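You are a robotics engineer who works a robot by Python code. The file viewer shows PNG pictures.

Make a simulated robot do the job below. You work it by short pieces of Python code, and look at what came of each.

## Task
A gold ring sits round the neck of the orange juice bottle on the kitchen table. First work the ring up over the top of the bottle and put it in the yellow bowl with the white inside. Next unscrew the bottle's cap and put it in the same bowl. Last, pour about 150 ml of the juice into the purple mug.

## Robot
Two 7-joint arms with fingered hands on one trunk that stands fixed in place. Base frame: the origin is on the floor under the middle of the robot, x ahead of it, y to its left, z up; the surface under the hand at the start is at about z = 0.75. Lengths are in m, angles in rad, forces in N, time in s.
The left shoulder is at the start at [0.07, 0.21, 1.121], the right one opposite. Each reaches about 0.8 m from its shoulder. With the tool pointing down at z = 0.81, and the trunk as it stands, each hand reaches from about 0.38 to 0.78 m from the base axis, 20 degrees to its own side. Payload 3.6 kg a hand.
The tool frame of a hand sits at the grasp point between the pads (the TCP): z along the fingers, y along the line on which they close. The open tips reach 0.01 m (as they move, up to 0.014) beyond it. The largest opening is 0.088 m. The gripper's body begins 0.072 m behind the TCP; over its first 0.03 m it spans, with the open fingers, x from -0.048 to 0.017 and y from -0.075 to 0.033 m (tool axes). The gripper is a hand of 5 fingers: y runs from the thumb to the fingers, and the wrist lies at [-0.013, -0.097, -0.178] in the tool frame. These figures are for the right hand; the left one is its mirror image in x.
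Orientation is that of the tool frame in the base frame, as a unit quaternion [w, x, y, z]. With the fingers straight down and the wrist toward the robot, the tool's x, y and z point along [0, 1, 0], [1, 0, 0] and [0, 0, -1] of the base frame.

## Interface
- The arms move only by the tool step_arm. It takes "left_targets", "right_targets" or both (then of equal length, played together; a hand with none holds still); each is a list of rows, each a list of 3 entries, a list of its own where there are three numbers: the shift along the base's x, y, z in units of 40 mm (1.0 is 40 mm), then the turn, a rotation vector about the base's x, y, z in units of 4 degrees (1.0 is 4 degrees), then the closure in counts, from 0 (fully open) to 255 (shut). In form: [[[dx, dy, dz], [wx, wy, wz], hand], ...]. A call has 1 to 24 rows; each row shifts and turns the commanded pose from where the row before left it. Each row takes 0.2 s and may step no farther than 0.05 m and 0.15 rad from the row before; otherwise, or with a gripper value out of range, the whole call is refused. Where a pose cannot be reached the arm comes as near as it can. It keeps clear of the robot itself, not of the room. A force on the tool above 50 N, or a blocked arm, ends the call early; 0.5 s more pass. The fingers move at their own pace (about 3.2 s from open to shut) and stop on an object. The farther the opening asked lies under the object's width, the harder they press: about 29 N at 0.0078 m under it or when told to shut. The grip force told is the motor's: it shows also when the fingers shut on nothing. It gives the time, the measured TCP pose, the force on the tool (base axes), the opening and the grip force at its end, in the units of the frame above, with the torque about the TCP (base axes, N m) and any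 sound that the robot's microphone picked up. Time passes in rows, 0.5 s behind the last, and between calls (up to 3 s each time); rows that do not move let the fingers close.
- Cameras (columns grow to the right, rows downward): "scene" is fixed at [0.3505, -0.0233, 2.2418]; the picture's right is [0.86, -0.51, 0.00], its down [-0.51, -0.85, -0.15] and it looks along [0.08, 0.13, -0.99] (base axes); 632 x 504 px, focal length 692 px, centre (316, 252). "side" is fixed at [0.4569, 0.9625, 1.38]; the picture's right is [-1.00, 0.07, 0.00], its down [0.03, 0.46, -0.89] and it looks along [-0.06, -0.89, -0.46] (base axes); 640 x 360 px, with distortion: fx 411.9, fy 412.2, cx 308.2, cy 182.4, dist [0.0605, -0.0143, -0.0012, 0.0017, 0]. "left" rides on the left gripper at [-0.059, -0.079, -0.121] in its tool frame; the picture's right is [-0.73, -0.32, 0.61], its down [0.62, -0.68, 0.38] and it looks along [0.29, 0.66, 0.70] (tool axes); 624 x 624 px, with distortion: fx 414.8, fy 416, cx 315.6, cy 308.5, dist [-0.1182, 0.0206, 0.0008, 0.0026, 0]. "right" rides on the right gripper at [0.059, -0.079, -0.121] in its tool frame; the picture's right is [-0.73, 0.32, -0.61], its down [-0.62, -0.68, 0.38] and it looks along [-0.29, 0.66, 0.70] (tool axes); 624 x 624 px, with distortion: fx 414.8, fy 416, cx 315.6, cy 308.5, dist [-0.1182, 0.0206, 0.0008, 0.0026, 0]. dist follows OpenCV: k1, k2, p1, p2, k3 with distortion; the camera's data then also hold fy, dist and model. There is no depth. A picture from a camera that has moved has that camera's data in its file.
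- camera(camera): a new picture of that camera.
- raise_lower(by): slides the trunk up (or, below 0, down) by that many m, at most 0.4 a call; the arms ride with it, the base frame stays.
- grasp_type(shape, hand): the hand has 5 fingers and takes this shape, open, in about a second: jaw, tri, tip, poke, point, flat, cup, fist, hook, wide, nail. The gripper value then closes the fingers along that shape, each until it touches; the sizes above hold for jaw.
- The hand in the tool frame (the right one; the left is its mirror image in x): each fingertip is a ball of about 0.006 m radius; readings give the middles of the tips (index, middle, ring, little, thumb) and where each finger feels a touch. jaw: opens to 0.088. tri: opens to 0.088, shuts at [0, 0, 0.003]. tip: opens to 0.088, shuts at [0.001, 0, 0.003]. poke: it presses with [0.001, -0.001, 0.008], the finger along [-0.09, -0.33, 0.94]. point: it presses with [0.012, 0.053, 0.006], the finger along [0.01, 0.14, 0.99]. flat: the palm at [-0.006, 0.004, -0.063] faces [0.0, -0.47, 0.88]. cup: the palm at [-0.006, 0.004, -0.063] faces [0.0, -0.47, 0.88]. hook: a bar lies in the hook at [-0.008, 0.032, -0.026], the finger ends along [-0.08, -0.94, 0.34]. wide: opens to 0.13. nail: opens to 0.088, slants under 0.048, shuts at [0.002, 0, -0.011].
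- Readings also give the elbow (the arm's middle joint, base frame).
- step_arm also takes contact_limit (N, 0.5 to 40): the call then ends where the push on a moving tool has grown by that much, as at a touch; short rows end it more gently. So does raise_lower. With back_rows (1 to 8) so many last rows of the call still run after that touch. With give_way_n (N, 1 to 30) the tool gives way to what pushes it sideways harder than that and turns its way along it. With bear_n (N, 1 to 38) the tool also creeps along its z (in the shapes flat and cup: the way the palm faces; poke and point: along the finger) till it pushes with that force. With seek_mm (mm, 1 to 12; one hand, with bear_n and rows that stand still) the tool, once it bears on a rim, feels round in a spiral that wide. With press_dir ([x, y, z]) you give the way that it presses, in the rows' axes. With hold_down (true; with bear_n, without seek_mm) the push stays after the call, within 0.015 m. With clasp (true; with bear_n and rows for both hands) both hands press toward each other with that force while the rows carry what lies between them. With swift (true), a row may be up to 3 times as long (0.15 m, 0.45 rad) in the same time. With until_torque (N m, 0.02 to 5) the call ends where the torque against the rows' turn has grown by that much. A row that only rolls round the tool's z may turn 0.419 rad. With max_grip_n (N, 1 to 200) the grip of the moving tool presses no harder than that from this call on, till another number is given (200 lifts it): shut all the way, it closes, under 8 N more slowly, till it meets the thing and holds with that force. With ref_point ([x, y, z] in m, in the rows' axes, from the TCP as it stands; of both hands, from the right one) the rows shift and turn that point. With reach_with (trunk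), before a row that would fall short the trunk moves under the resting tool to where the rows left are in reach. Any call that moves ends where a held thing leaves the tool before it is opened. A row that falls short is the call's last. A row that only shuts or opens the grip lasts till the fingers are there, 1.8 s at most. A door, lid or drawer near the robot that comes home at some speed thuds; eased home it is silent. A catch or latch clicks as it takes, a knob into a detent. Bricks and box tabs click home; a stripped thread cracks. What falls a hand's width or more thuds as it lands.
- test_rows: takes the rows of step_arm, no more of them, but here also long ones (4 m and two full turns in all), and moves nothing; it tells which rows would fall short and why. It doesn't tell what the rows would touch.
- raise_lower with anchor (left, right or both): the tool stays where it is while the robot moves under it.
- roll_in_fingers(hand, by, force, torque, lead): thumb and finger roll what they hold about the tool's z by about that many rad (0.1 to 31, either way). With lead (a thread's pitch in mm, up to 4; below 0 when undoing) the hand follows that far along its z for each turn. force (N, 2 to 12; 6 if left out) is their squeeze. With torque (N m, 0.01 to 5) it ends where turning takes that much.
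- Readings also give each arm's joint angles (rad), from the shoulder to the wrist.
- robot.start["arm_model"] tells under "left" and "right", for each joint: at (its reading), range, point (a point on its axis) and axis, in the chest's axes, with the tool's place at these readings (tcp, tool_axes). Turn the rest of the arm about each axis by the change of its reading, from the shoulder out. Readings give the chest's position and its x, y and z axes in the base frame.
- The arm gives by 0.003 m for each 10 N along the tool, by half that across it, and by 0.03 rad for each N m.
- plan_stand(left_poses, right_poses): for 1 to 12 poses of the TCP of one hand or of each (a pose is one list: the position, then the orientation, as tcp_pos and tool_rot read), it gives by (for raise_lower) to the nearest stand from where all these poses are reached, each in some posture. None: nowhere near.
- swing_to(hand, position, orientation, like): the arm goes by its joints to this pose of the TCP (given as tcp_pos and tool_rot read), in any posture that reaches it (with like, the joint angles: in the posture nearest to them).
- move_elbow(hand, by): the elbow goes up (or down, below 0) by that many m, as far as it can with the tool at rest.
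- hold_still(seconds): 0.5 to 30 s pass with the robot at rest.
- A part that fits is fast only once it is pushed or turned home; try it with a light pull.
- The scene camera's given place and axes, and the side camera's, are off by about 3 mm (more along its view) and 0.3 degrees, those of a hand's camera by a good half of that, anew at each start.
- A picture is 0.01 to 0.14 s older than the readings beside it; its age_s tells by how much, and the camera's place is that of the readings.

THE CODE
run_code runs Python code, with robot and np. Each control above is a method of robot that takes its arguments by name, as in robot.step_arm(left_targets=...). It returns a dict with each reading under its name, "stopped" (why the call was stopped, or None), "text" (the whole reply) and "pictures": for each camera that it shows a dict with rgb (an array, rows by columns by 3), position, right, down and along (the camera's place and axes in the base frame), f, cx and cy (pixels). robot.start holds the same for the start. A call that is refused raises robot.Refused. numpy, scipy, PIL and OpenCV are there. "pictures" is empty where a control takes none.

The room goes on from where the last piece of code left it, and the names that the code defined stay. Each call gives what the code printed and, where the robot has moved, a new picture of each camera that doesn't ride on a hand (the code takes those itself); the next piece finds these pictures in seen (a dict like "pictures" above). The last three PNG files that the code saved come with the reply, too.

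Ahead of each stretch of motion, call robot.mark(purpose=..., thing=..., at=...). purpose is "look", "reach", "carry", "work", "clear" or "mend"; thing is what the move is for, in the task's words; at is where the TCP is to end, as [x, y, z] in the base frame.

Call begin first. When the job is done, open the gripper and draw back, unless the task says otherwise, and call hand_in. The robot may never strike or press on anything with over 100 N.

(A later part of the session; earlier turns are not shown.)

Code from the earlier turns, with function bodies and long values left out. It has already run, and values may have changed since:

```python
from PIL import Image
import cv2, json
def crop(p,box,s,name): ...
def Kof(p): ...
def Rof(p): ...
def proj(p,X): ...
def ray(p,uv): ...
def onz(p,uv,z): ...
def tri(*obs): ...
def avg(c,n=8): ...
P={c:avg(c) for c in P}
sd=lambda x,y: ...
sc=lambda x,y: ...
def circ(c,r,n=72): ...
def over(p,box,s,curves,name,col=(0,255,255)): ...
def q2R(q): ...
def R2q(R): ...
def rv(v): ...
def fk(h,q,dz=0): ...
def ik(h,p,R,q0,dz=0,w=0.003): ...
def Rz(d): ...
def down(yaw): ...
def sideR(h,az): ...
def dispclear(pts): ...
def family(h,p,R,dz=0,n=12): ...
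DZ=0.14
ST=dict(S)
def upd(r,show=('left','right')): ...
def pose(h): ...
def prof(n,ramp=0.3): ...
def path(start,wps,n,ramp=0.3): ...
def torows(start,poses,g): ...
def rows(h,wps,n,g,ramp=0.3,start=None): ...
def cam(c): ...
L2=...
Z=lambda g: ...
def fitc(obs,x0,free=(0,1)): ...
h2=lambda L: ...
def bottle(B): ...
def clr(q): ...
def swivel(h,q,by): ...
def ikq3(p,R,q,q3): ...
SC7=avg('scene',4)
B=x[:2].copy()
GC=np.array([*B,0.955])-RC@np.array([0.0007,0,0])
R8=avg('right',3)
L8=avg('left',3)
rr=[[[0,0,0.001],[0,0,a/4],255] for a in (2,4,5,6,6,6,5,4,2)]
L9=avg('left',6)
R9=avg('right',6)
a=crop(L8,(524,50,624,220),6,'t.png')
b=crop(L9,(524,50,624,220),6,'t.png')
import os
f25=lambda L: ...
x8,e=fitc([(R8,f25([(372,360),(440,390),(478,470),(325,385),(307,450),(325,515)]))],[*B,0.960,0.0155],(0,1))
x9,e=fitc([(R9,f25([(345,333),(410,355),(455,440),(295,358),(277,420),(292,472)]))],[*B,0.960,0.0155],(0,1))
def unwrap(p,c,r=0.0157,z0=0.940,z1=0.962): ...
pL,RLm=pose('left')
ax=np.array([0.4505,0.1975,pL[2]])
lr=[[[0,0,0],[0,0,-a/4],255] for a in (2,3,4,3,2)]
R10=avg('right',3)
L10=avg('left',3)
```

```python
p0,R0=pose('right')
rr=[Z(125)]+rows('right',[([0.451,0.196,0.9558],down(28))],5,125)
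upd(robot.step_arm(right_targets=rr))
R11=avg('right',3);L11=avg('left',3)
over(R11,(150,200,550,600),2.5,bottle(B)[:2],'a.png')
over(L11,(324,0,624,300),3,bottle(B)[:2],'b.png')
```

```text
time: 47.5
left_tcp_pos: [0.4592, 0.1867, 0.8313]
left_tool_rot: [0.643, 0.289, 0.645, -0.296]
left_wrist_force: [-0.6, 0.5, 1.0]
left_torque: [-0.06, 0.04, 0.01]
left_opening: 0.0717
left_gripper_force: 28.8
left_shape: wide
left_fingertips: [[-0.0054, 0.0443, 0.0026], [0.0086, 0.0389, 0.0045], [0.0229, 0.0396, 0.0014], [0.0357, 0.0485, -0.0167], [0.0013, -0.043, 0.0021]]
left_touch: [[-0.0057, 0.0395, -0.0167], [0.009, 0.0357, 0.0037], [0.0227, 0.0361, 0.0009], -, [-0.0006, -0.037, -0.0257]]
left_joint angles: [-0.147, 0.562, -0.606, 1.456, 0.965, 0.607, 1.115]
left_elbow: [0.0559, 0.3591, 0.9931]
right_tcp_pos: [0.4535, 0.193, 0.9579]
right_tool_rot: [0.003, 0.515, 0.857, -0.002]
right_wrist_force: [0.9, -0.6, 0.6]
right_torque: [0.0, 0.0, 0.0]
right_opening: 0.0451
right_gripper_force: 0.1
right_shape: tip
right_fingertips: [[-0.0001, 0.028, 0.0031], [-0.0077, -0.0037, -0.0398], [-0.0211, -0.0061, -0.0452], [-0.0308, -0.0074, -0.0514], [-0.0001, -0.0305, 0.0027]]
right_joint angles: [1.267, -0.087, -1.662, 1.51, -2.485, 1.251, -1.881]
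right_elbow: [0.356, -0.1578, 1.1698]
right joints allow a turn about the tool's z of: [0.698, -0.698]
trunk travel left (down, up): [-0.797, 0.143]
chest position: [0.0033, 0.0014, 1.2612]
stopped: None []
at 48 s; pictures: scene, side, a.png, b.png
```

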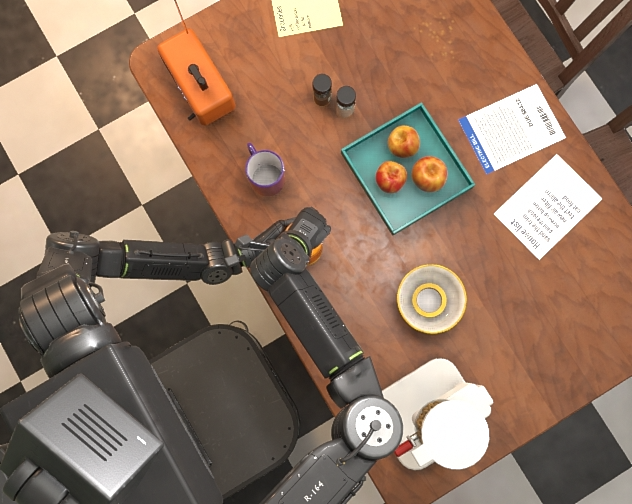

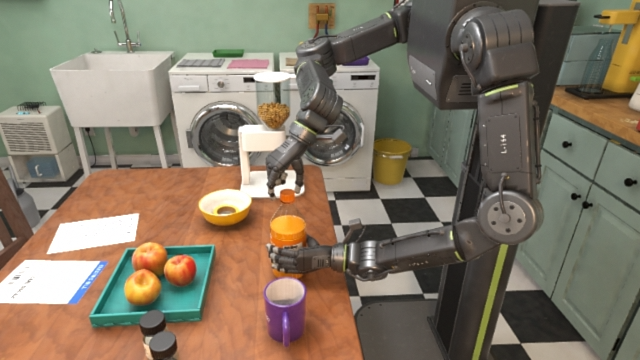

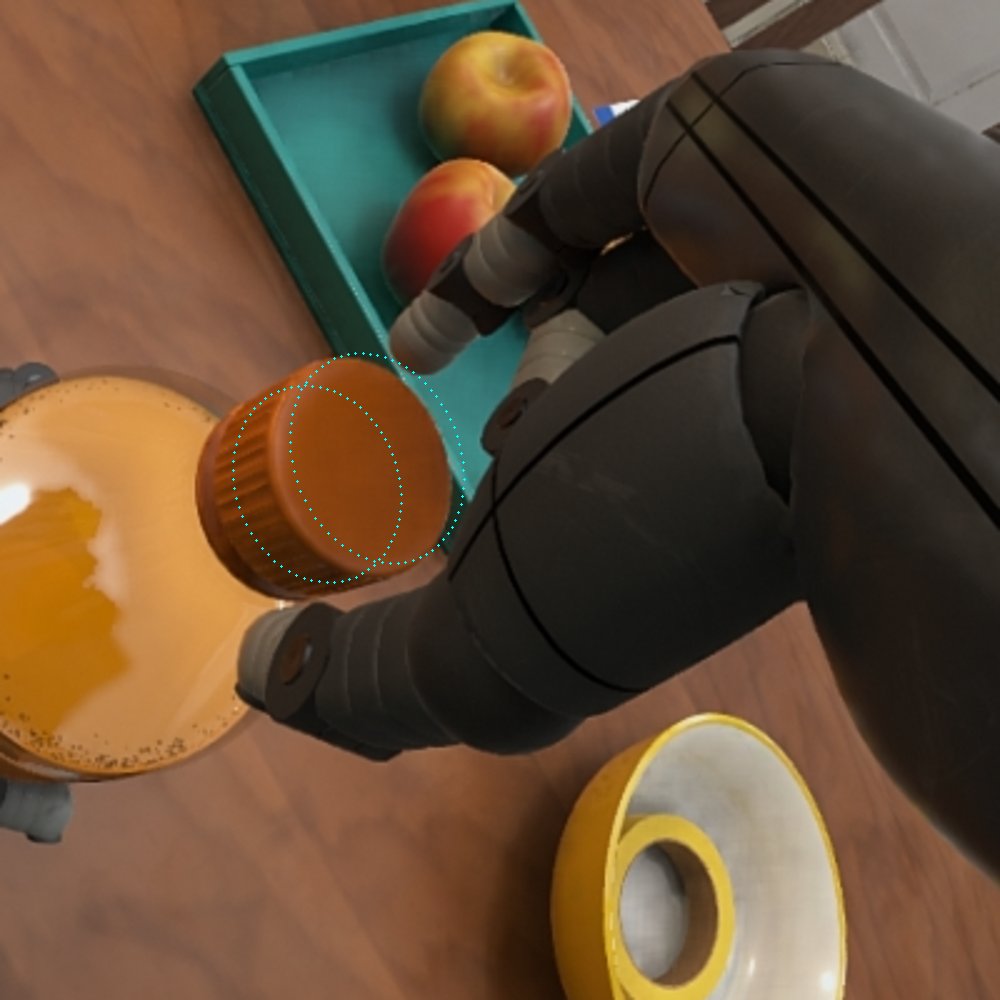

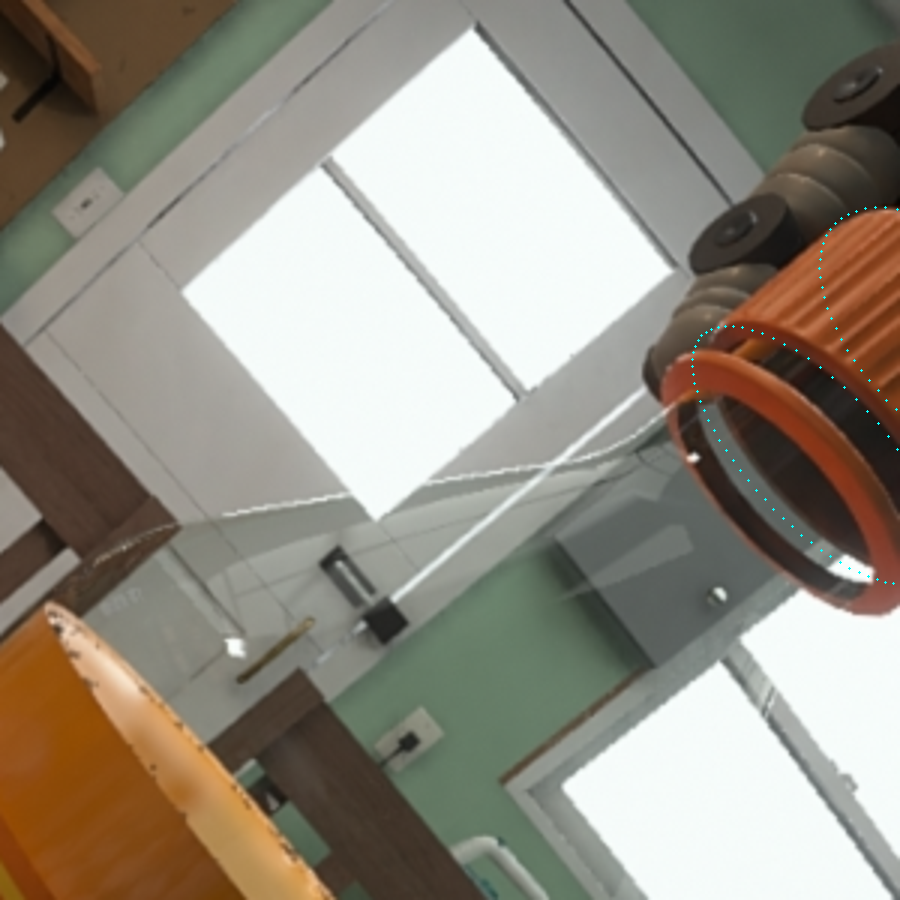

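```python
x,e=fitc([(R11,f25([(345,357),(410,388),(450,480),(430,548),(375,568),(300,520),(275,440),(297,378)]))],[*B,0.9606,0.0155],(0,1));print(x,e)
B=x[:2]+np.array([-0.0002,0.0003])
GC=np.array([*B,0.956])
robot.mark(purpose='work',thing="bottle's cap",at=GC.tolist())
upd(robot.step_arm(right_targets=rows('right',[(GC,pose('right')[1])],2,135)),())
print(ST['right_tcp_pos'],GC)
upd(robot.roll_in_fingers(hand='right',by=-9.0,force=6,lead=-3))
R12=avg('right',3);L12=avg('left',3)
over(R12,(150,200,550,600),2.5,bottle(B)[:2],'a.png')
over(L12,(324,0,624,300),3,bottle(B)[:2],'b.png')
```

```text
[0.4487 0.1963 0.9606 0.0155] [0.4 1.4 1.  0.3 0.8 0.9 0.4 0.1]
time: 48.5
trunk travel left (down, up): [-0.797, 0.143]
chest position: [0.0033, 0.0014, 1.2612]
stopped: None []
[0.4497, 0.1963, 0.9549] [0.4485 0.1966 0.956 ]
time: 113.2
left_tcp_pos: [0.4593, 0.1867, 0.8314]
left_tool_rot: [0.643, 0.291, 0.644, -0.295]
left_wrist_force: [-0.8, 0.6, 0.2]
left_torque: [-0.08, -0.06, 0.0]
left_opening: 0.0718
left_gripper_force: 28.8
left_shape: wide
left_fingertips: [[-0.005, 0.0449, 0.0032], [0.0103, 0.0393, 0.0049], [0.0229, 0.0396, 0.0014], [0.0357, 0.0485, -0.0167], [0.0007, -0.0426, 0.002]]
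left_touch: [[-0.0054, 0.0385, -0.0157], [0.0106, 0.0362, 0.004], [0.0226, 0.0367, -0.0001], -, [-0.0007, -0.0366, -0.0261]]
left_joint angles: [-0.147, 0.562, -0.607, 1.456, 0.963, 0.609, 1.117]
left_elbow: [0.0559, 0.3591, 0.9931]
right_tcp_pos: [0.4507, 0.1958, 0.9644]
right_tool_rot: [0.006, 0.361, 0.933, 0.001]
right_wrist_force: [-0.1, 0.9, -0.1]
right_torque: [0.01, 0.0, 0.0]
right_opening: 0.0252
right_gripper_force: 5.8
right_shape: tip
right_fingertips: [[0.0001, 0.0176, 0.0036], [-0.0072, -0.0024, -0.0491], [-0.0214, -0.0044, -0.055], [-0.0314, -0.0053, -0.0586], [0.0018, -0.0208, 0.0029]]
right_touch: [[0.0012, 0.0145, 0.003], -, -, -, [0.0, -0.0168, 0.0036]]
right_joint angles: [1.349, -0.026, -1.71, 1.531, -2.318, 0.997, -2.197]
right_elbow: [0.3704, -0.1721, 1.1916]
trunk travel left (down, up): [-0.796, 0.144]
chest position: [0.0027, 0.0026, 1.2605]
fingers rolled: -4.538
strokes: 8
stopped: it has come off its thread and is still held
stopped: it has come off its thread and is still held []
at 113 s; pictures: scene, side, a.png, b.png
```

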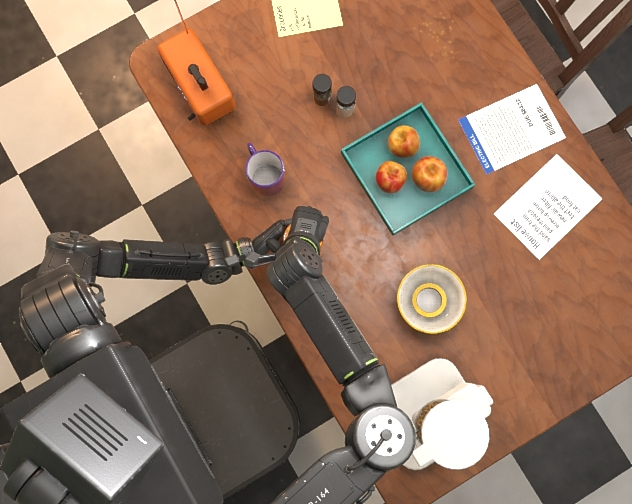

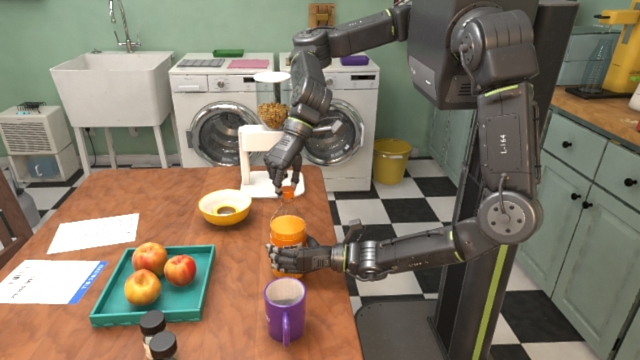

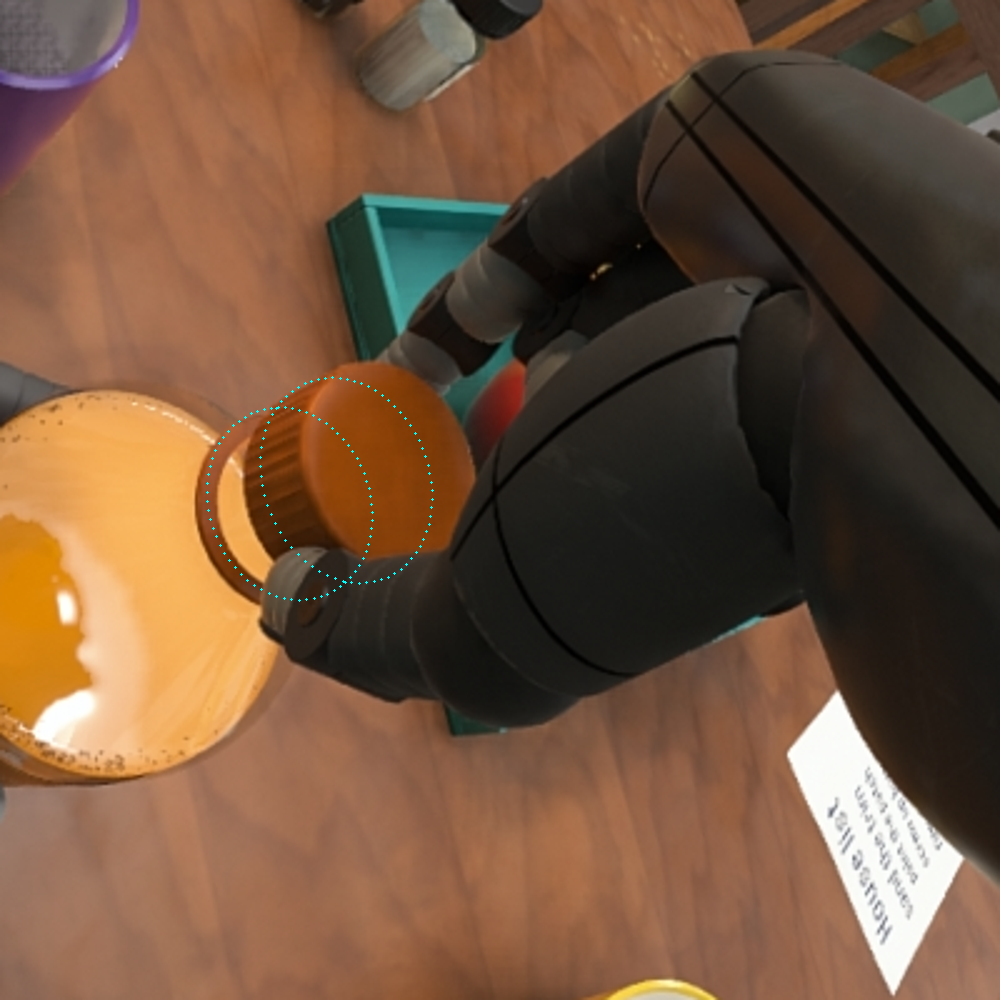

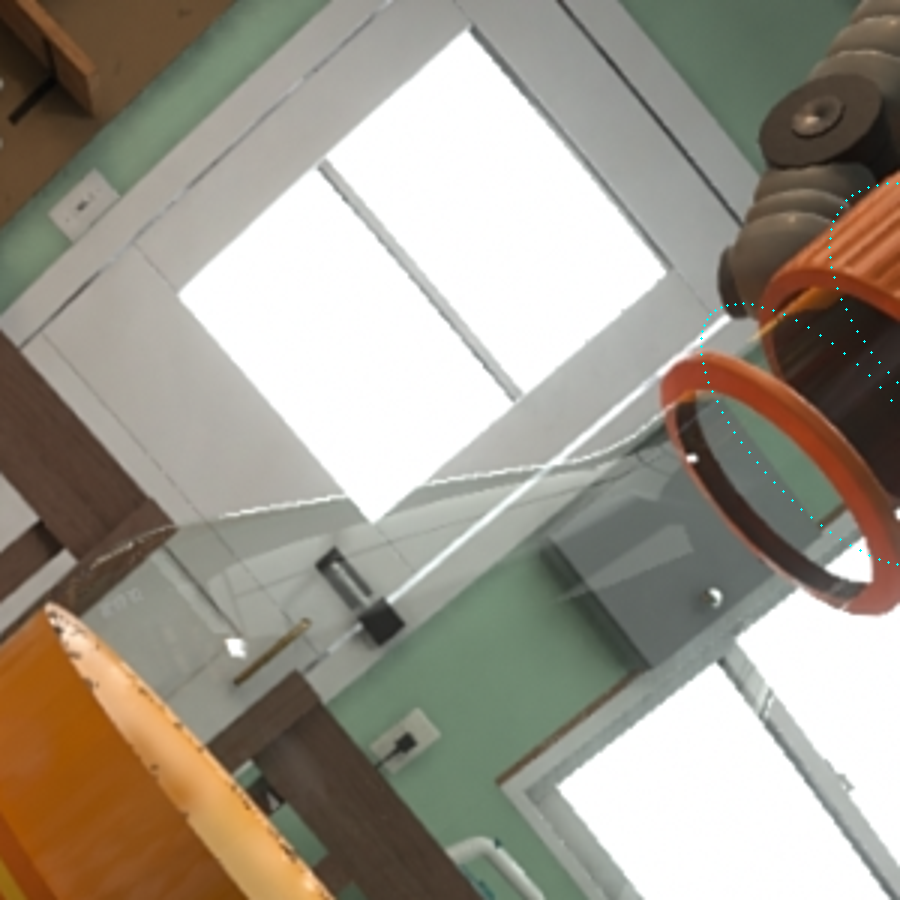

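```python
p0,R0=pose('right')
PB=np.array([0.621,-0.038,0])
W=[(p0+[0,0,0.02],down(45)),(p0+[0.004,-0.003,0.036],down(38)),([0.495,0.165,1.005],down(15)),([0.555,0.11,0.97],down(-9)),([0.612,0.03,0.875],down(-32)),(PB+[0.005,0.011,0.828],down(-43))]
rr=rows('right',W,21,255)
q=np.array(ST['right_joint angles']);m=[]
for p,R in path(pose('right'),W,21):
    q,e=ikq3(p,R,q,-1.75);m.append((float(min(clr(q)[:2])),round(float(q[5]),2)))
print(m)
t=robot.test_rows(right_targets=rr);print(t['text'])
if 'every row is in reach' in t['text']:
    robot.mark(purpose='carry',thing="bottle's cap",at=(PB+[0,0,0.784]).tolist())
    upd(robot.step_arm(right_targets=rr,max_grip_n=6))
    print(clr(ST['right_joint angles']))
    R13=avg('right',3);L13=avg('left',6)
    over(R13,(0,0,624,624),2,[circ(PB+[0,0,0.775],0.0265),circ(PB+[0,0,0.775],0.0365),circ(PB+[0,0,0.807],0.0725)],'a.png',(0,0,255))
    over(L13,(0,0,624,624),2,bottle(B)[:2],'b.png')
```

```text
[(0.048, 0.97), (0.055, 0.98), (0.064, 1.01), (0.073, 1.05), (0.077, 1.1), (0.08, 1.15), (0.081, 1.2), (0.082, 1.25), (0.081, 1.3), (0.075, 1.33), (0.066, 1.36), (0.058, 1.38), (0.049, 1.37), (0.04, 1.35), (0.038, 1.32), (0.039, 1.29), (0.04, 1.27), (0.04, 1.24), (0.041, 1.22), (0.042, 1.21), (0.042, 1.21)]
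every row is in reach
right fingertips at the last pose, as now bent (base frame): [[0.639, -0.039, 0.824], [0.62, -0.031, 0.877], [0.609, -0.04, 0.883], [0.601, -0.046, 0.887], [0.611, -0.012, 0.825]]
time: 117.9
left_tcp_pos: [0.4593, 0.1867, 0.8313]
left_tool_rot: [0.643, 0.291, 0.644, -0.295]
left_wrist_force: [-0.2, -0.3, 0.5]
left_torque: [-0.06, 0.01, 0.03]
left_opening: 0.0725
left_gripper_force: 28.9
left_shape: wide
left_fingertips: [[-0.005, 0.0449, 0.0032], [0.0096, 0.0387, 0.0047], [0.0229, 0.0396, 0.0014], [0.0357, 0.0485, -0.0167], [0.0014, -0.042, 0.0017]]
left_touch: [[-0.006, 0.0388, -0.0164], [0.0091, 0.0357, 0.004], [0.0221, 0.0361, 0.0001], -, [-0.0007, -0.0368, -0.0258]]
left_joint angles: [-0.145, 0.562, -0.607, 1.454, 0.963, 0.609, 1.119]
left_elbow: [0.0559, 0.3591, 0.9931]
right_tcp_pos: [0.6281, -0.0261, 0.8279]
right_tool_rot: [0.003, 0.917, 0.399, -0.003]
right_wrist_force: [-0.6, -0.4, 0.0]
right_torque: [0.02, 0.0, 0.02]
right_opening: 0.0252
right_gripper_force: 5.8
right_shape: tip
right_fingertips: [[0.0001, 0.0176, 0.0036], [-0.0072, -0.0024, -0.0491], [-0.0214, -0.0044, -0.055], [-0.0314, -0.0053, -0.0586], [-0.0002, -0.0213, 0.0027]]
right_touch: [[0.0008, 0.0141, 0.0033], -, -, -, [0.001, -0.0162, 0.0039]]
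right_joint angles: [1.14, -0.145, -1.765, 0.574, -2.409, 1.223, -1.332]
right_elbow: [0.3414, -0.1367, 1.1289]
right joints allow a turn about the tool's z of: [0.0, -1.222]
trunk travel left (down, up): [-0.796, 0.144]
chest position: [0.0027, 0.0011, 1.2611]
stopped: None []
(np.float64(0.039), np.float64(0.042), array([ 0.339, -0.138,  1.131]))
at 118 s; pictures: scene, side, a.png, b.png
```

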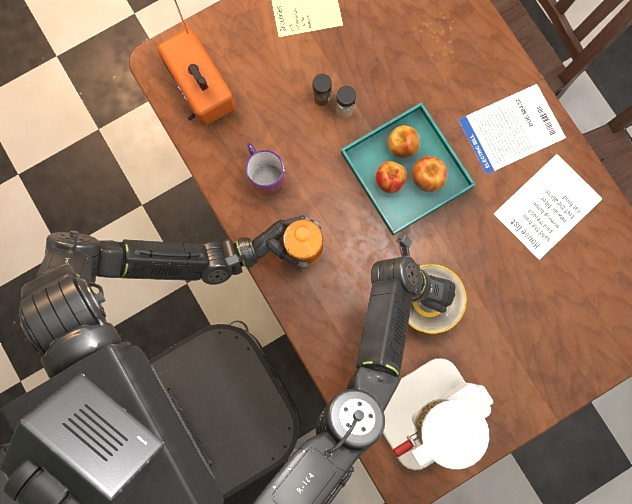

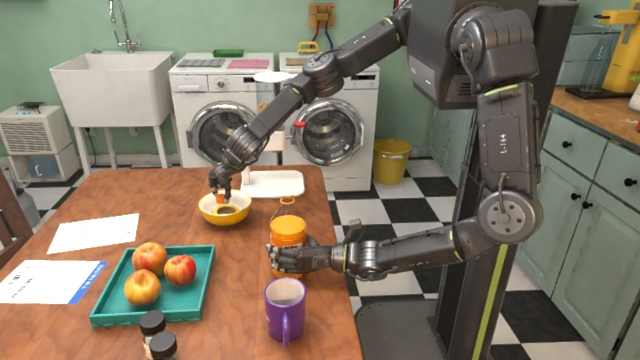

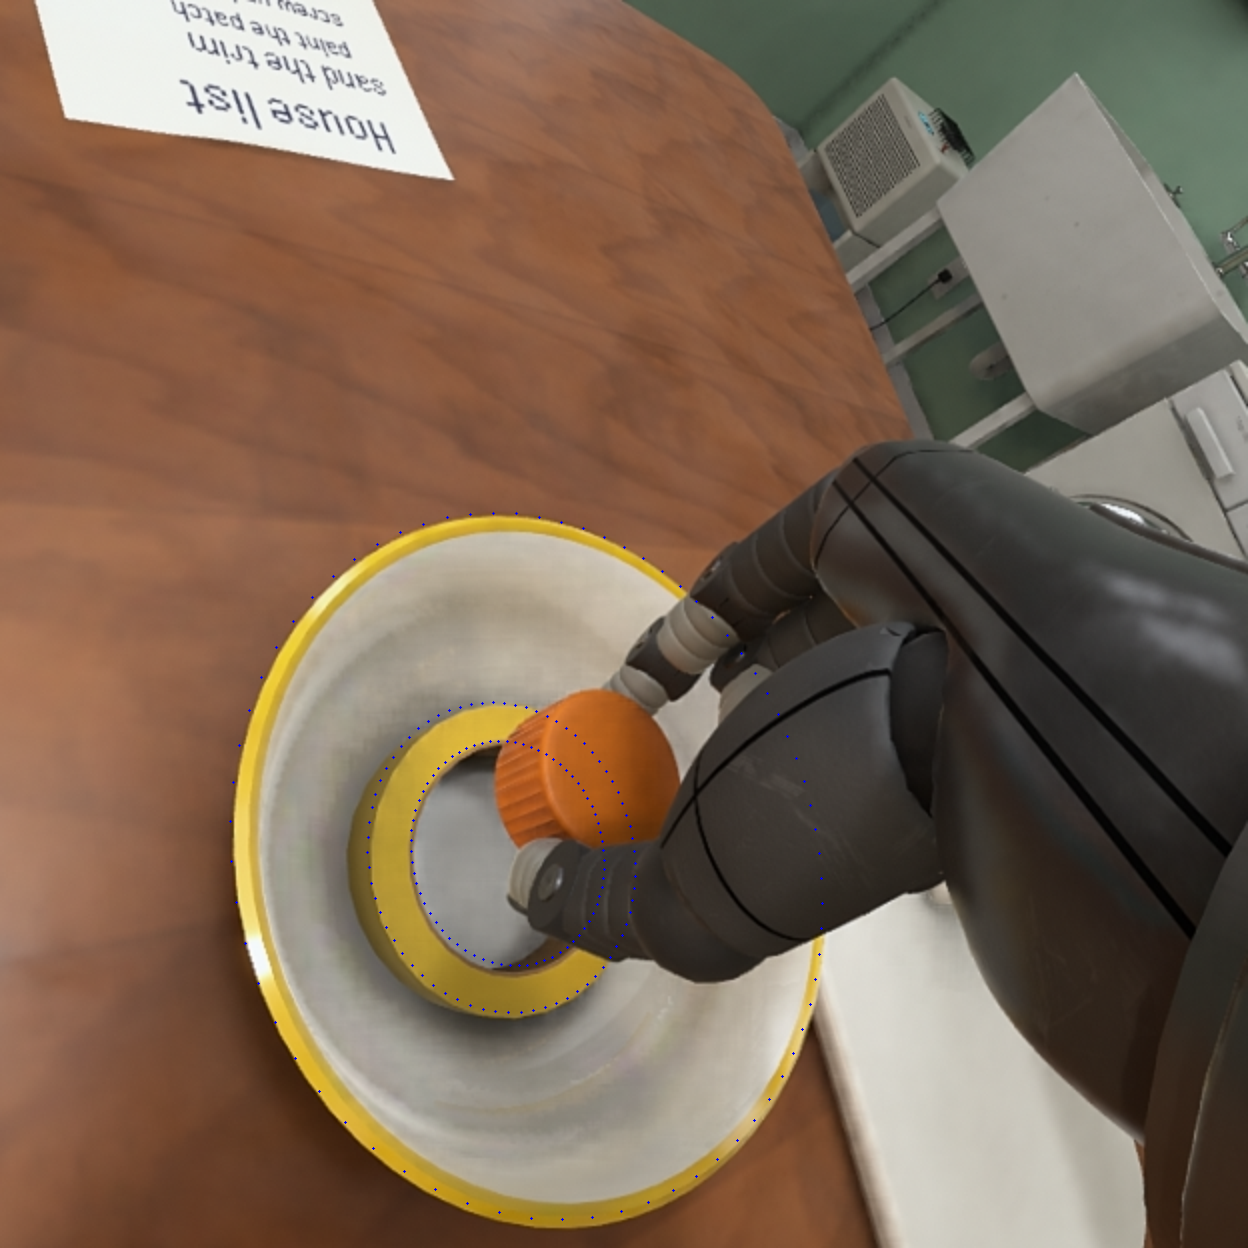

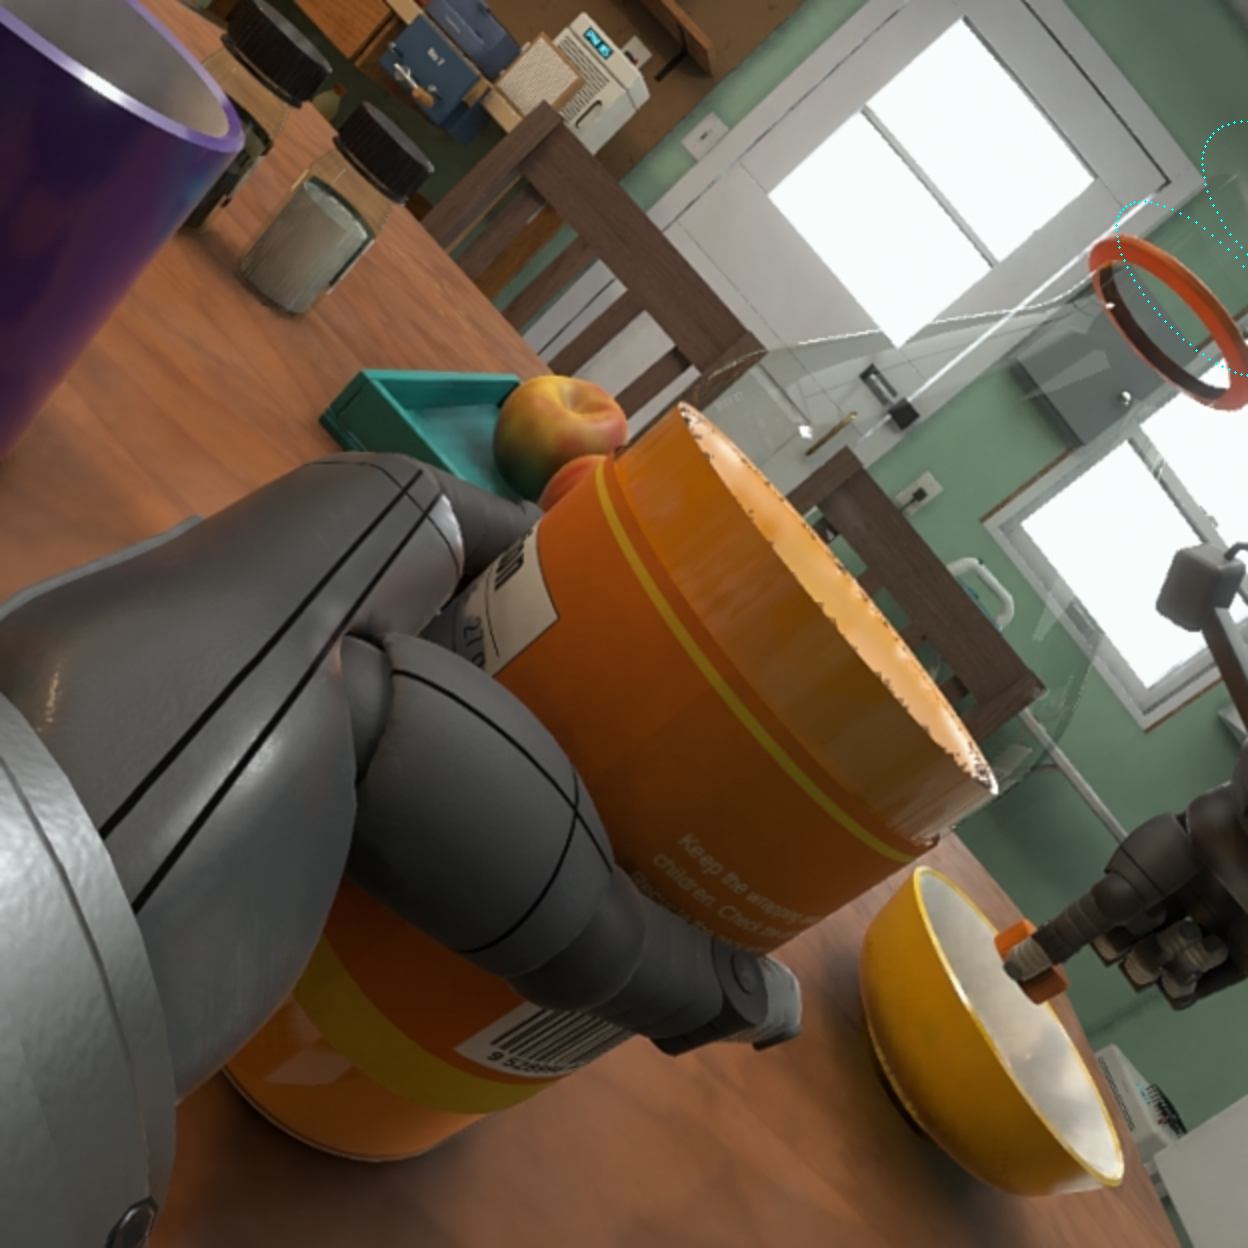

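```python
PB=np.array([0.621,-0.0385,0])
pL13,RL13=pose('left')
upd(robot.step_arm(right_targets=rows('right',[(PB+[0.001,0.002,0.803],down(-41)),(PB+[0,0,0.7855],down(-37))],7,255)),('right',))
print(clr(ST['right_joint angles']))
robot.mark(purpose='clear',thing="bottle's cap",at=[0.575,0.04,1.0])
upd(robot.step_arm(right_targets=[Z(135),Z(135)]),('right',))
crop(cam('right'),(0,0,624,624),1.5,'a.png')
W=[(PB+[0.004,0.010,0.825],down(-42)),([0.612,0.025,0.875],down(-32)),([0.59,0.04,0.95],down(-12)),([0.575,0.04,1.0],down(0))]
q=np.array(ST['right_joint angles']);m=[]
for p,R in path(pose('right'),W,14):
    q,e=ikq3(p,R,q,-1.75);m.append((float(min(clr(q)[:2])),round(float(q[5]),2)))
print(m)
```

```text
time: 119.8
right_tcp_pos: [0.6202, -0.04, 0.7852]
right_tool_rot: [-0.001, 0.896, 0.445, 0.002]
right_wrist_force: [0.1, -0.2, -0.3]
right_torque: [0.01, -0.01, -0.02]
right_opening: 0.0252
right_gripper_force: 6.2
right_shape: tip
right_fingertips: [[0.0001, 0.0176, 0.0036], [-0.0072, -0.0024, -0.0491], [-0.0214, -0.0044, -0.055], [-0.0314, -0.0053, -0.0586], [-0.0002, -0.0213, 0.0027]]
right_touch: [[0.0009, 0.0152, 0.0038], -, -, -, [-0.0004, -0.0161, 0.0025]]
right_joint angles: [1.072, -0.108, -1.812, 0.569, -2.45, 1.079, -1.349]
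right_elbow: [0.3299, -0.148, 1.1101]
right joints allow a turn about the tool's z of: [0.0, -1.047]
trunk travel left (down, up): [-0.796, 0.144]
chest position: [0.0026, 0.0011, 1.2611]
stopped: None []
(np.float64(0.033), np.float64(0.035), array([ 0.332, -0.149,  1.111]))
time: 121.8
right_tcp_pos: [0.6199, -0.0397, 0.7854]
right_tool_rot: [-0.001, 0.896, 0.445, 0.002]
right_wrist_force: [-0.2, 1.3, 0.8]
right_mean force: [-0.38, 0.41, 0.1]
right_torque: [-0.02, 0.0, -0.01]
right_opening: 0.042
right_gripper_force: 0.1
right_shape: tip
right_fingertips: [[0.0004, 0.0272, 0.0024], [-0.0073, -0.003, -0.04], [-0.0207, -0.0061, -0.0472], [-0.0301, -0.0055, -0.052], [-0.0006, -0.0289, 0.0035]]
right_touch: [[-0.0048, 0.0287, 0.008], -, -, -, -]
right_joint angles: [1.072, -0.108, -1.812, 0.569, -2.45, 1.08, -1.349]
right_elbow: [0.3299, -0.148, 1.1101]
right joints allow a turn about the tool's z of: [0.0, -1.047]
trunk travel left (down, up): [-0.796, 0.144]
chest position: [0.0023, 0.0012, 1.2611]
stopped: None []
[(0.041, 1.08), (0.038, 1.12), (0.038, 1.17), (0.033, 1.23), (0.035, 1.26), (0.035, 1.3), (0.025, 1.32), (0.022, 1.32), (0.027, 1.31), (0.037, 1.3), (0.05, 1.28), (0.059, 1.27), (0.065, 1.26), (0.067, 1.26)]
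at 122 s; pictures: scene, side, a.png
```

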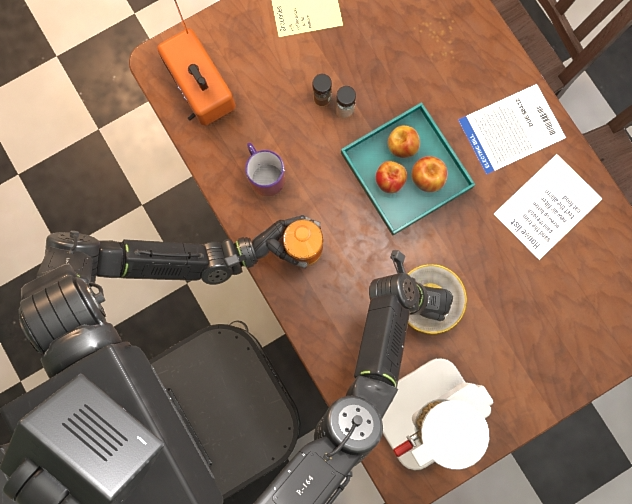

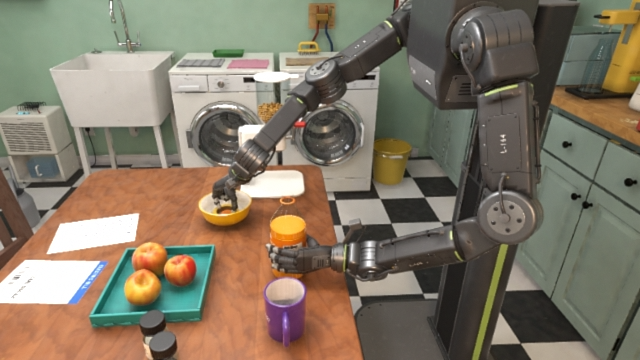

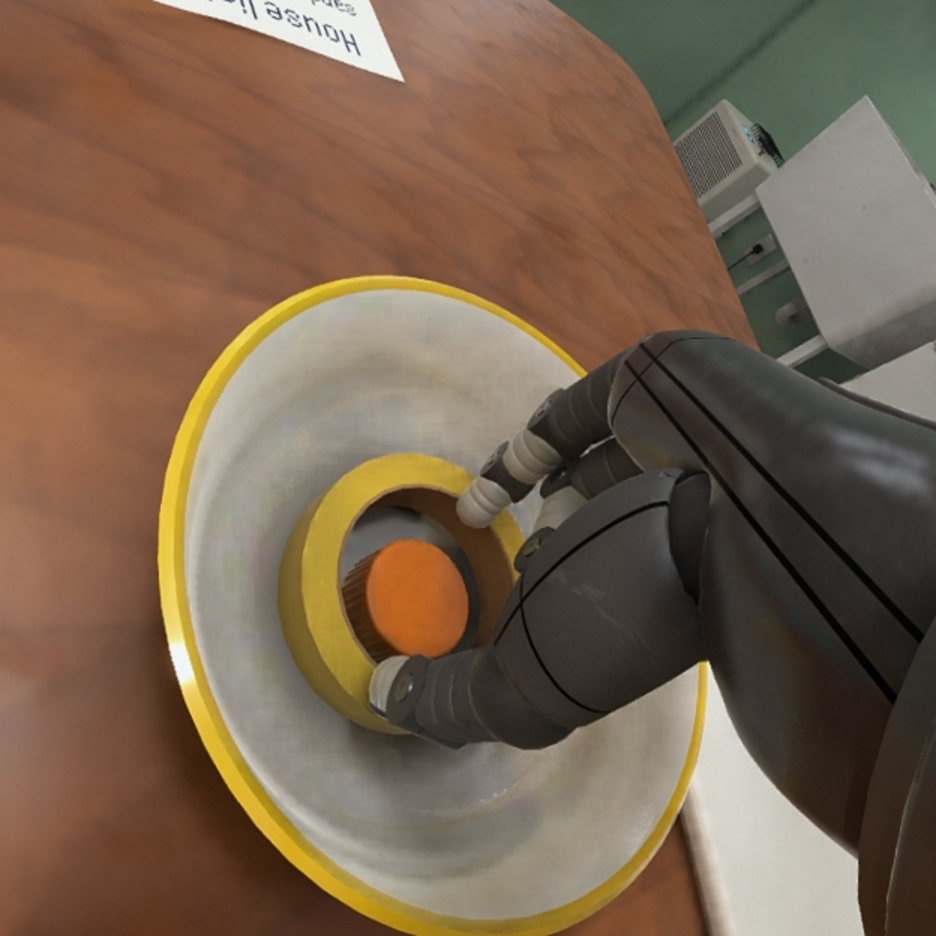

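```python
W=[(PB+[0.005,0.011,0.825],down(-42)),([0.617,0.028,0.875],down(-32)),([0.605,0.05,0.945],down(-17)),([0.59,0.045,1.03],down(3))]
robot.mark(purpose='clear',thing="bottle's cap",at=[0.59,0.045,1.03])
upd(robot.step_arm(right_targets=rows('right',W,14,np.r_[[135]*4,np.linspace(120,0,8),0,0])),('right',))
SD14=avg('side',12);SC14=avg('scene',12);L14=avg('left',8)
pL14,RL14=pose('left')
B=np.array([0.4495,0.1955])
profl=[(0.7535,0.036),(0.878,0.0385),(0.888,0.0395),(0.910,0.0285),(0.938,0.0135),(0.941,0.016),(0.957,0.0135)]
cur=[circ([*B,z],r,120) for z,r in profl]
over(L14,(274,50,624,450),3,cur,'a.png')
M=np.array([0.460,0.3698])
mug=[circ([*M,0.845],0.0395,120),circ([*M,0.845],0.036,120),circ([*M,0.751],0.0335,120),circ([*M,0.757],0.031,120)]
over(L2,(20,40,290,300),4,mug,'b.png')
over(P['left'],(460,380,580,480),9,mug,'c.png')
```

```text
time: 125.1
right_tcp_pos: [0.5893, 0.0447, 1.0309]
right_tool_rot: [-0.001, 0.687, 0.727, 0.0]
right_wrist_force: [-0.1, -0.5, 0.3]
right_torque: [-0.01, 0.0, -0.02]
right_opening: 0.0824
right_gripper_force: 0.1
right_shape: tip
right_fingertips: [[0.0006, 0.0492, 0.0025], [-0.0073, -0.003, -0.04], [-0.0209, -0.0063, -0.0466], [-0.0301, -0.0055, -0.052], [-0.0001, -0.0502, 0.001]]
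right_joint angles: [1.593, 0.188, -1.766, 1.461, -2.173, 1.203, -1.745]
right_elbow: [0.3774, -0.2404, 1.2656]
right joints allow a turn about the tool's z of: [1.047, -0.873]
trunk travel left (down, up): [-0.796, 0.144]
chest position: [0.0027, 0.0008, 1.2609]
stopped: None []
at 125 s; pictures: scene, side, a.png, b.png, c.png
```

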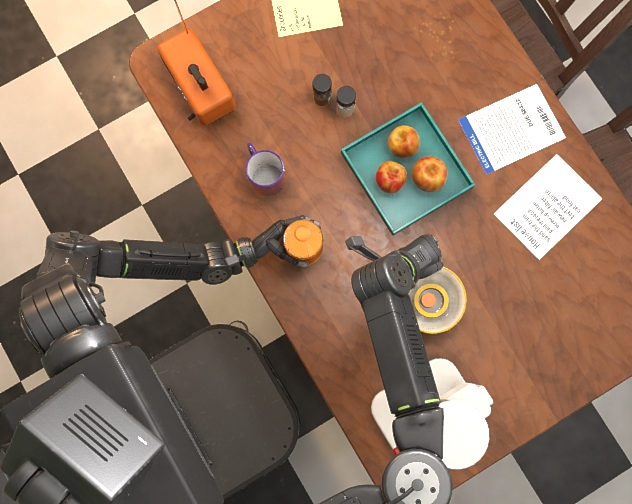

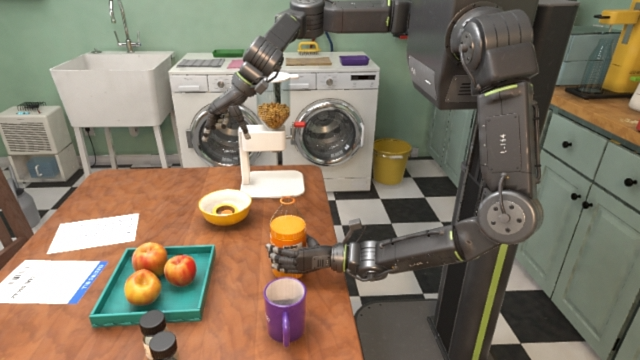

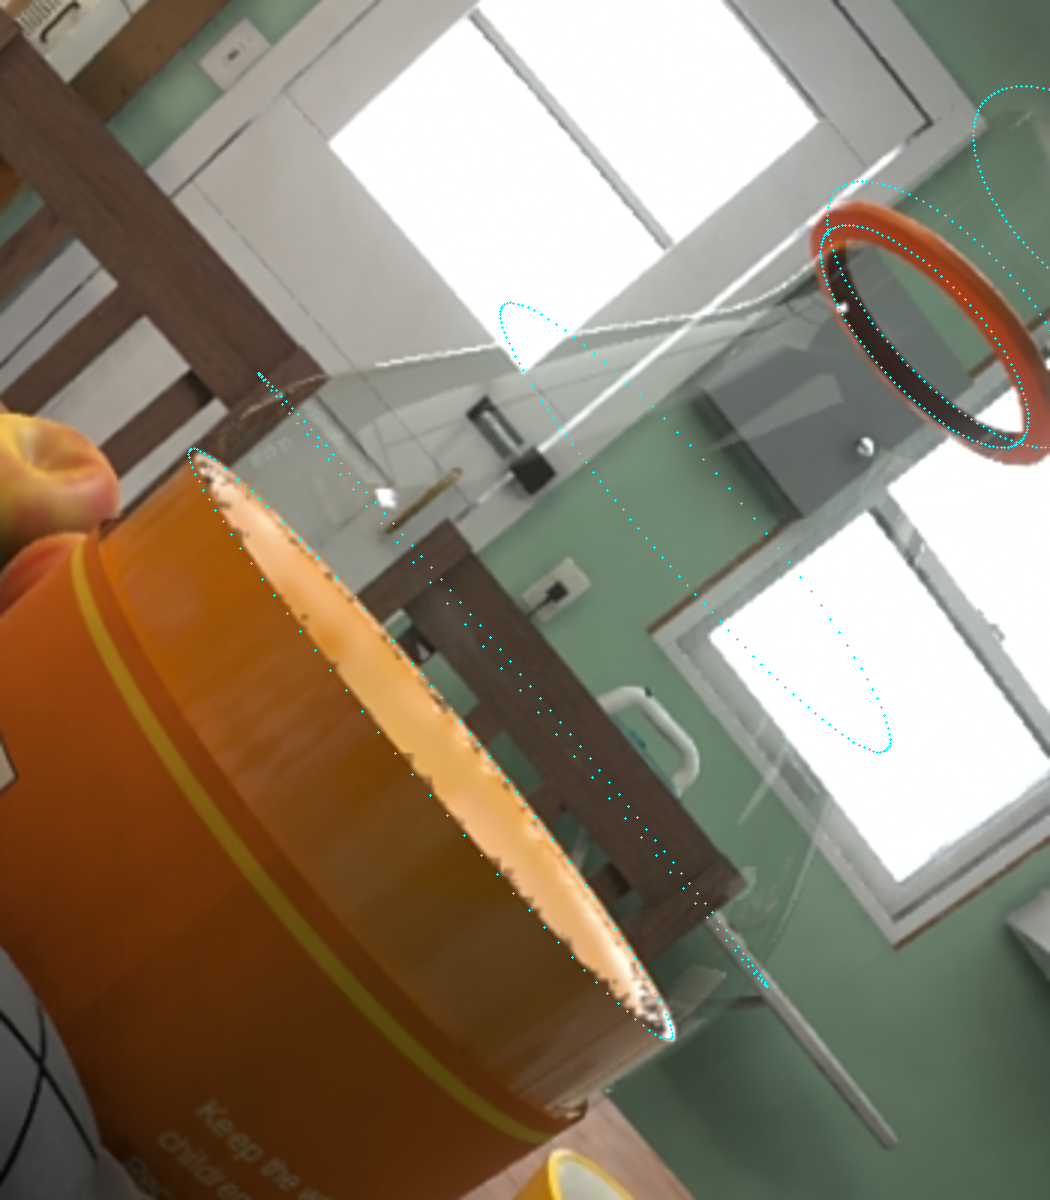

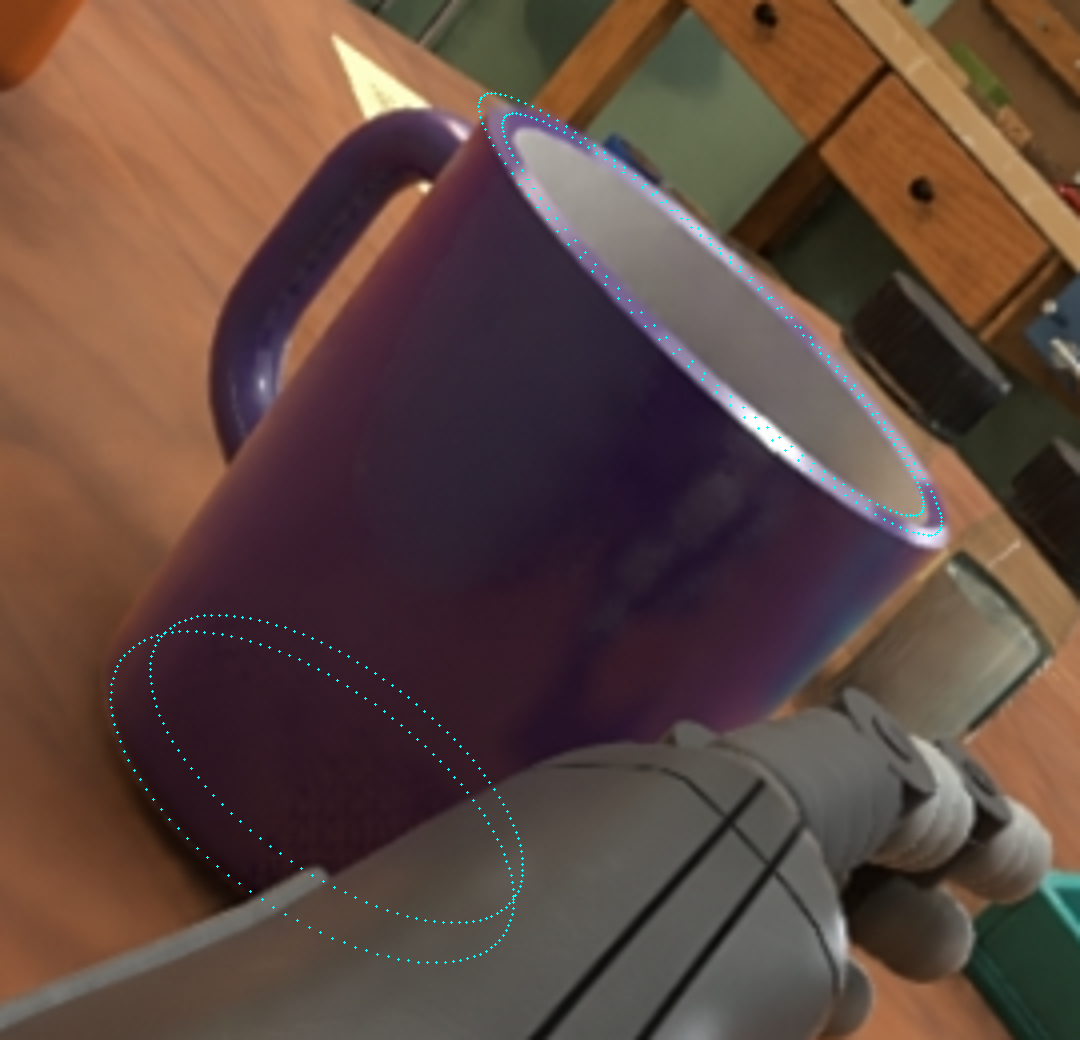

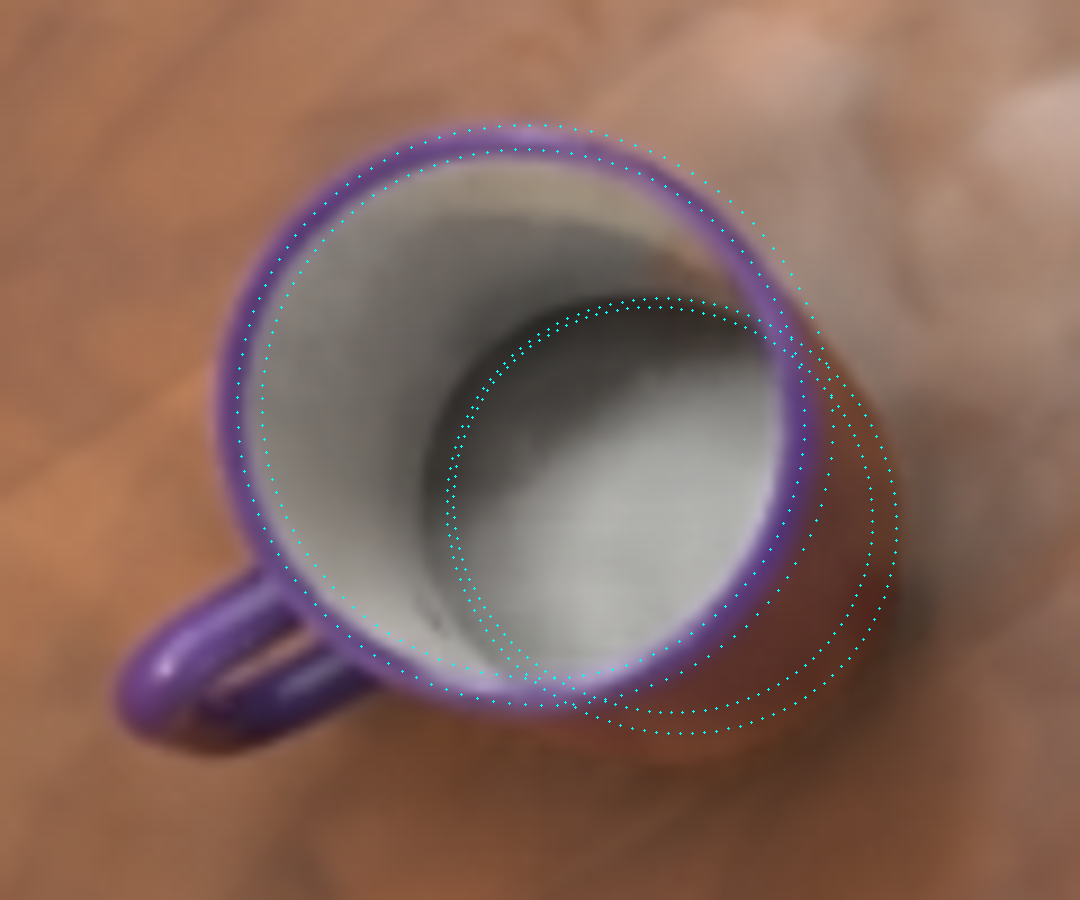

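```python
pz=np.array([0.753,0.760,0.882,0.888,0.910,0.933,0.937,0.957]);pr=np.array([0.035,0.0383,0.0383,0.037,0.0255,0.0135,0.0123,0.0123])
zz=np.linspace(pz[0],pz[-1],2000);rr_=np.interp(zz,pz,pr);dzz=zz[1]-zz[0]
V0=(np.pi*rr_**2*(zz<0.878)).sum()*dzz*1e6
def Vt(th,head=0):
    t=np.radians(th); u=pr[-1]-((pz[-1]-zz)*np.cos(t)+head)/np.sin(t)
    c=np.clip(u/rr_,-1,1); return (rr_**2*(np.arccos(c)-c*np.sqrt(1-c*c))).sum()*dzz*1e6
print(V0,(np.pi*rr_**2).sum()*dzz*1e6)
for th in range(60,88,2): print(th,round(V0-Vt(th)),round(V0-Vt(th,0.002)))
az=np.radians(82);d=np.array([np.cos(az),np.sin(az),0]);kax=np.cross([0,0,1],d)
lip0=np.array([*B,0.957])+0.013*d
def ppose(th,lip):
    Q=rv(kax*np.radians(th)); return np.array(lip)+Q@(pL14-lip0),Q@RL14
Bpts=np.vstack([circ([*B,z],np.interp(z,pz,pr)+0.0015,48) for z in np.arange(0.751,0.958,0.002)]+[circ([*B,0.939],0.0165,48)])
Bt=(Bpts-pL14)@RL14
def mugclr(p,R):
    X=Bt@R.T+p; dr=np.maximum(np.hypot(*(X[:,:2]-M).T)-0.04,0); return round(float(np.hypot(dr,np.maximum(X[:,2]-0.846,0)).min()),4),round(float(X[:,2].min()-0.75),4)
M3=np.array([*M,0])
for th,o,z in [(55,-0.02,0.89),(62,-0.013,0.875),(68,-0.012,0.867),(75,-0.012,0.864),(82,-0.012,0.862)]:
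    p,R=ppose(th,M3+o*d+[0,0,z]);q,e=ik('left',p,R,np.array(ST['left_joint angles'])+[0,0,0,0,0,0,np.radians(th)],DZ)
    print(th,p,mugclr(p,R),'knuckle',(p+R@[0.048,0.062,-0.03])[2].round(3),(p+R@[0.048,0.04,-0.08])[2].round(3),'wrist',fk('left',q,DZ)[2][5],'cam',p+R@[-0.059,-0.079,-0.121],q.round(2))
```

```text
573.3654466336751 726.9210757239343
60 -129 -135
62 -121 -129
64 -112 -120
66 -101 -110
68 -87 -98
70 -70 -83
72 -49 -64
74 -22 -39
76 13 -8
78 57 34
80 106 81
82 157 132
84 210 185
86 263 238
55 [0.4521 0.2349 0.8346] (0.0119, 0.0026) knuckle 0.753 0.739 wrist [0.2582 0.2772 0.792 ] cam [0.3188 0.3143 0.8522] [-0.11  0.57 -0.66  1.31  0.89  0.77  2.21]
62 [0.4522 0.236  0.834 ] (0.0036, 0.0076) knuckle 0.753 0.739 wrist [0.2576 0.273  0.7899] cam [0.3192 0.3171 0.8442] [-0.11  0.56 -0.66  1.3   0.89  0.78  2.32]
68 [0.4519 0.2334 0.8388] (0.0018, 0.0181) knuckle 0.759 0.744 wrist [0.2566 0.2658 0.794 ] cam [0.319  0.3152 0.8425] [-0.13  0.55 -0.64  1.33  0.9   0.77  2.39]
75 [0.4515 0.2309 0.8511] (0.0037, 0.0374) knuckle 0.775 0.759 wrist [0.2555 0.2579 0.806 ] cam [0.3186 0.3127 0.8472] [-0.16  0.55 -0.61  1.41  0.93  0.73  2.46]
82 [0.4514 0.2303 0.8647] (0.0061, 0.0582) knuckle 0.792 0.776 wrist [0.2547 0.2518 0.82  ] cam [0.3184 0.3112 0.8531] [-0.19  0.55 -0.57  1.48  0.96  0.69  2.52]
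at 125 s; pictures: none, as the robot has not moved
```

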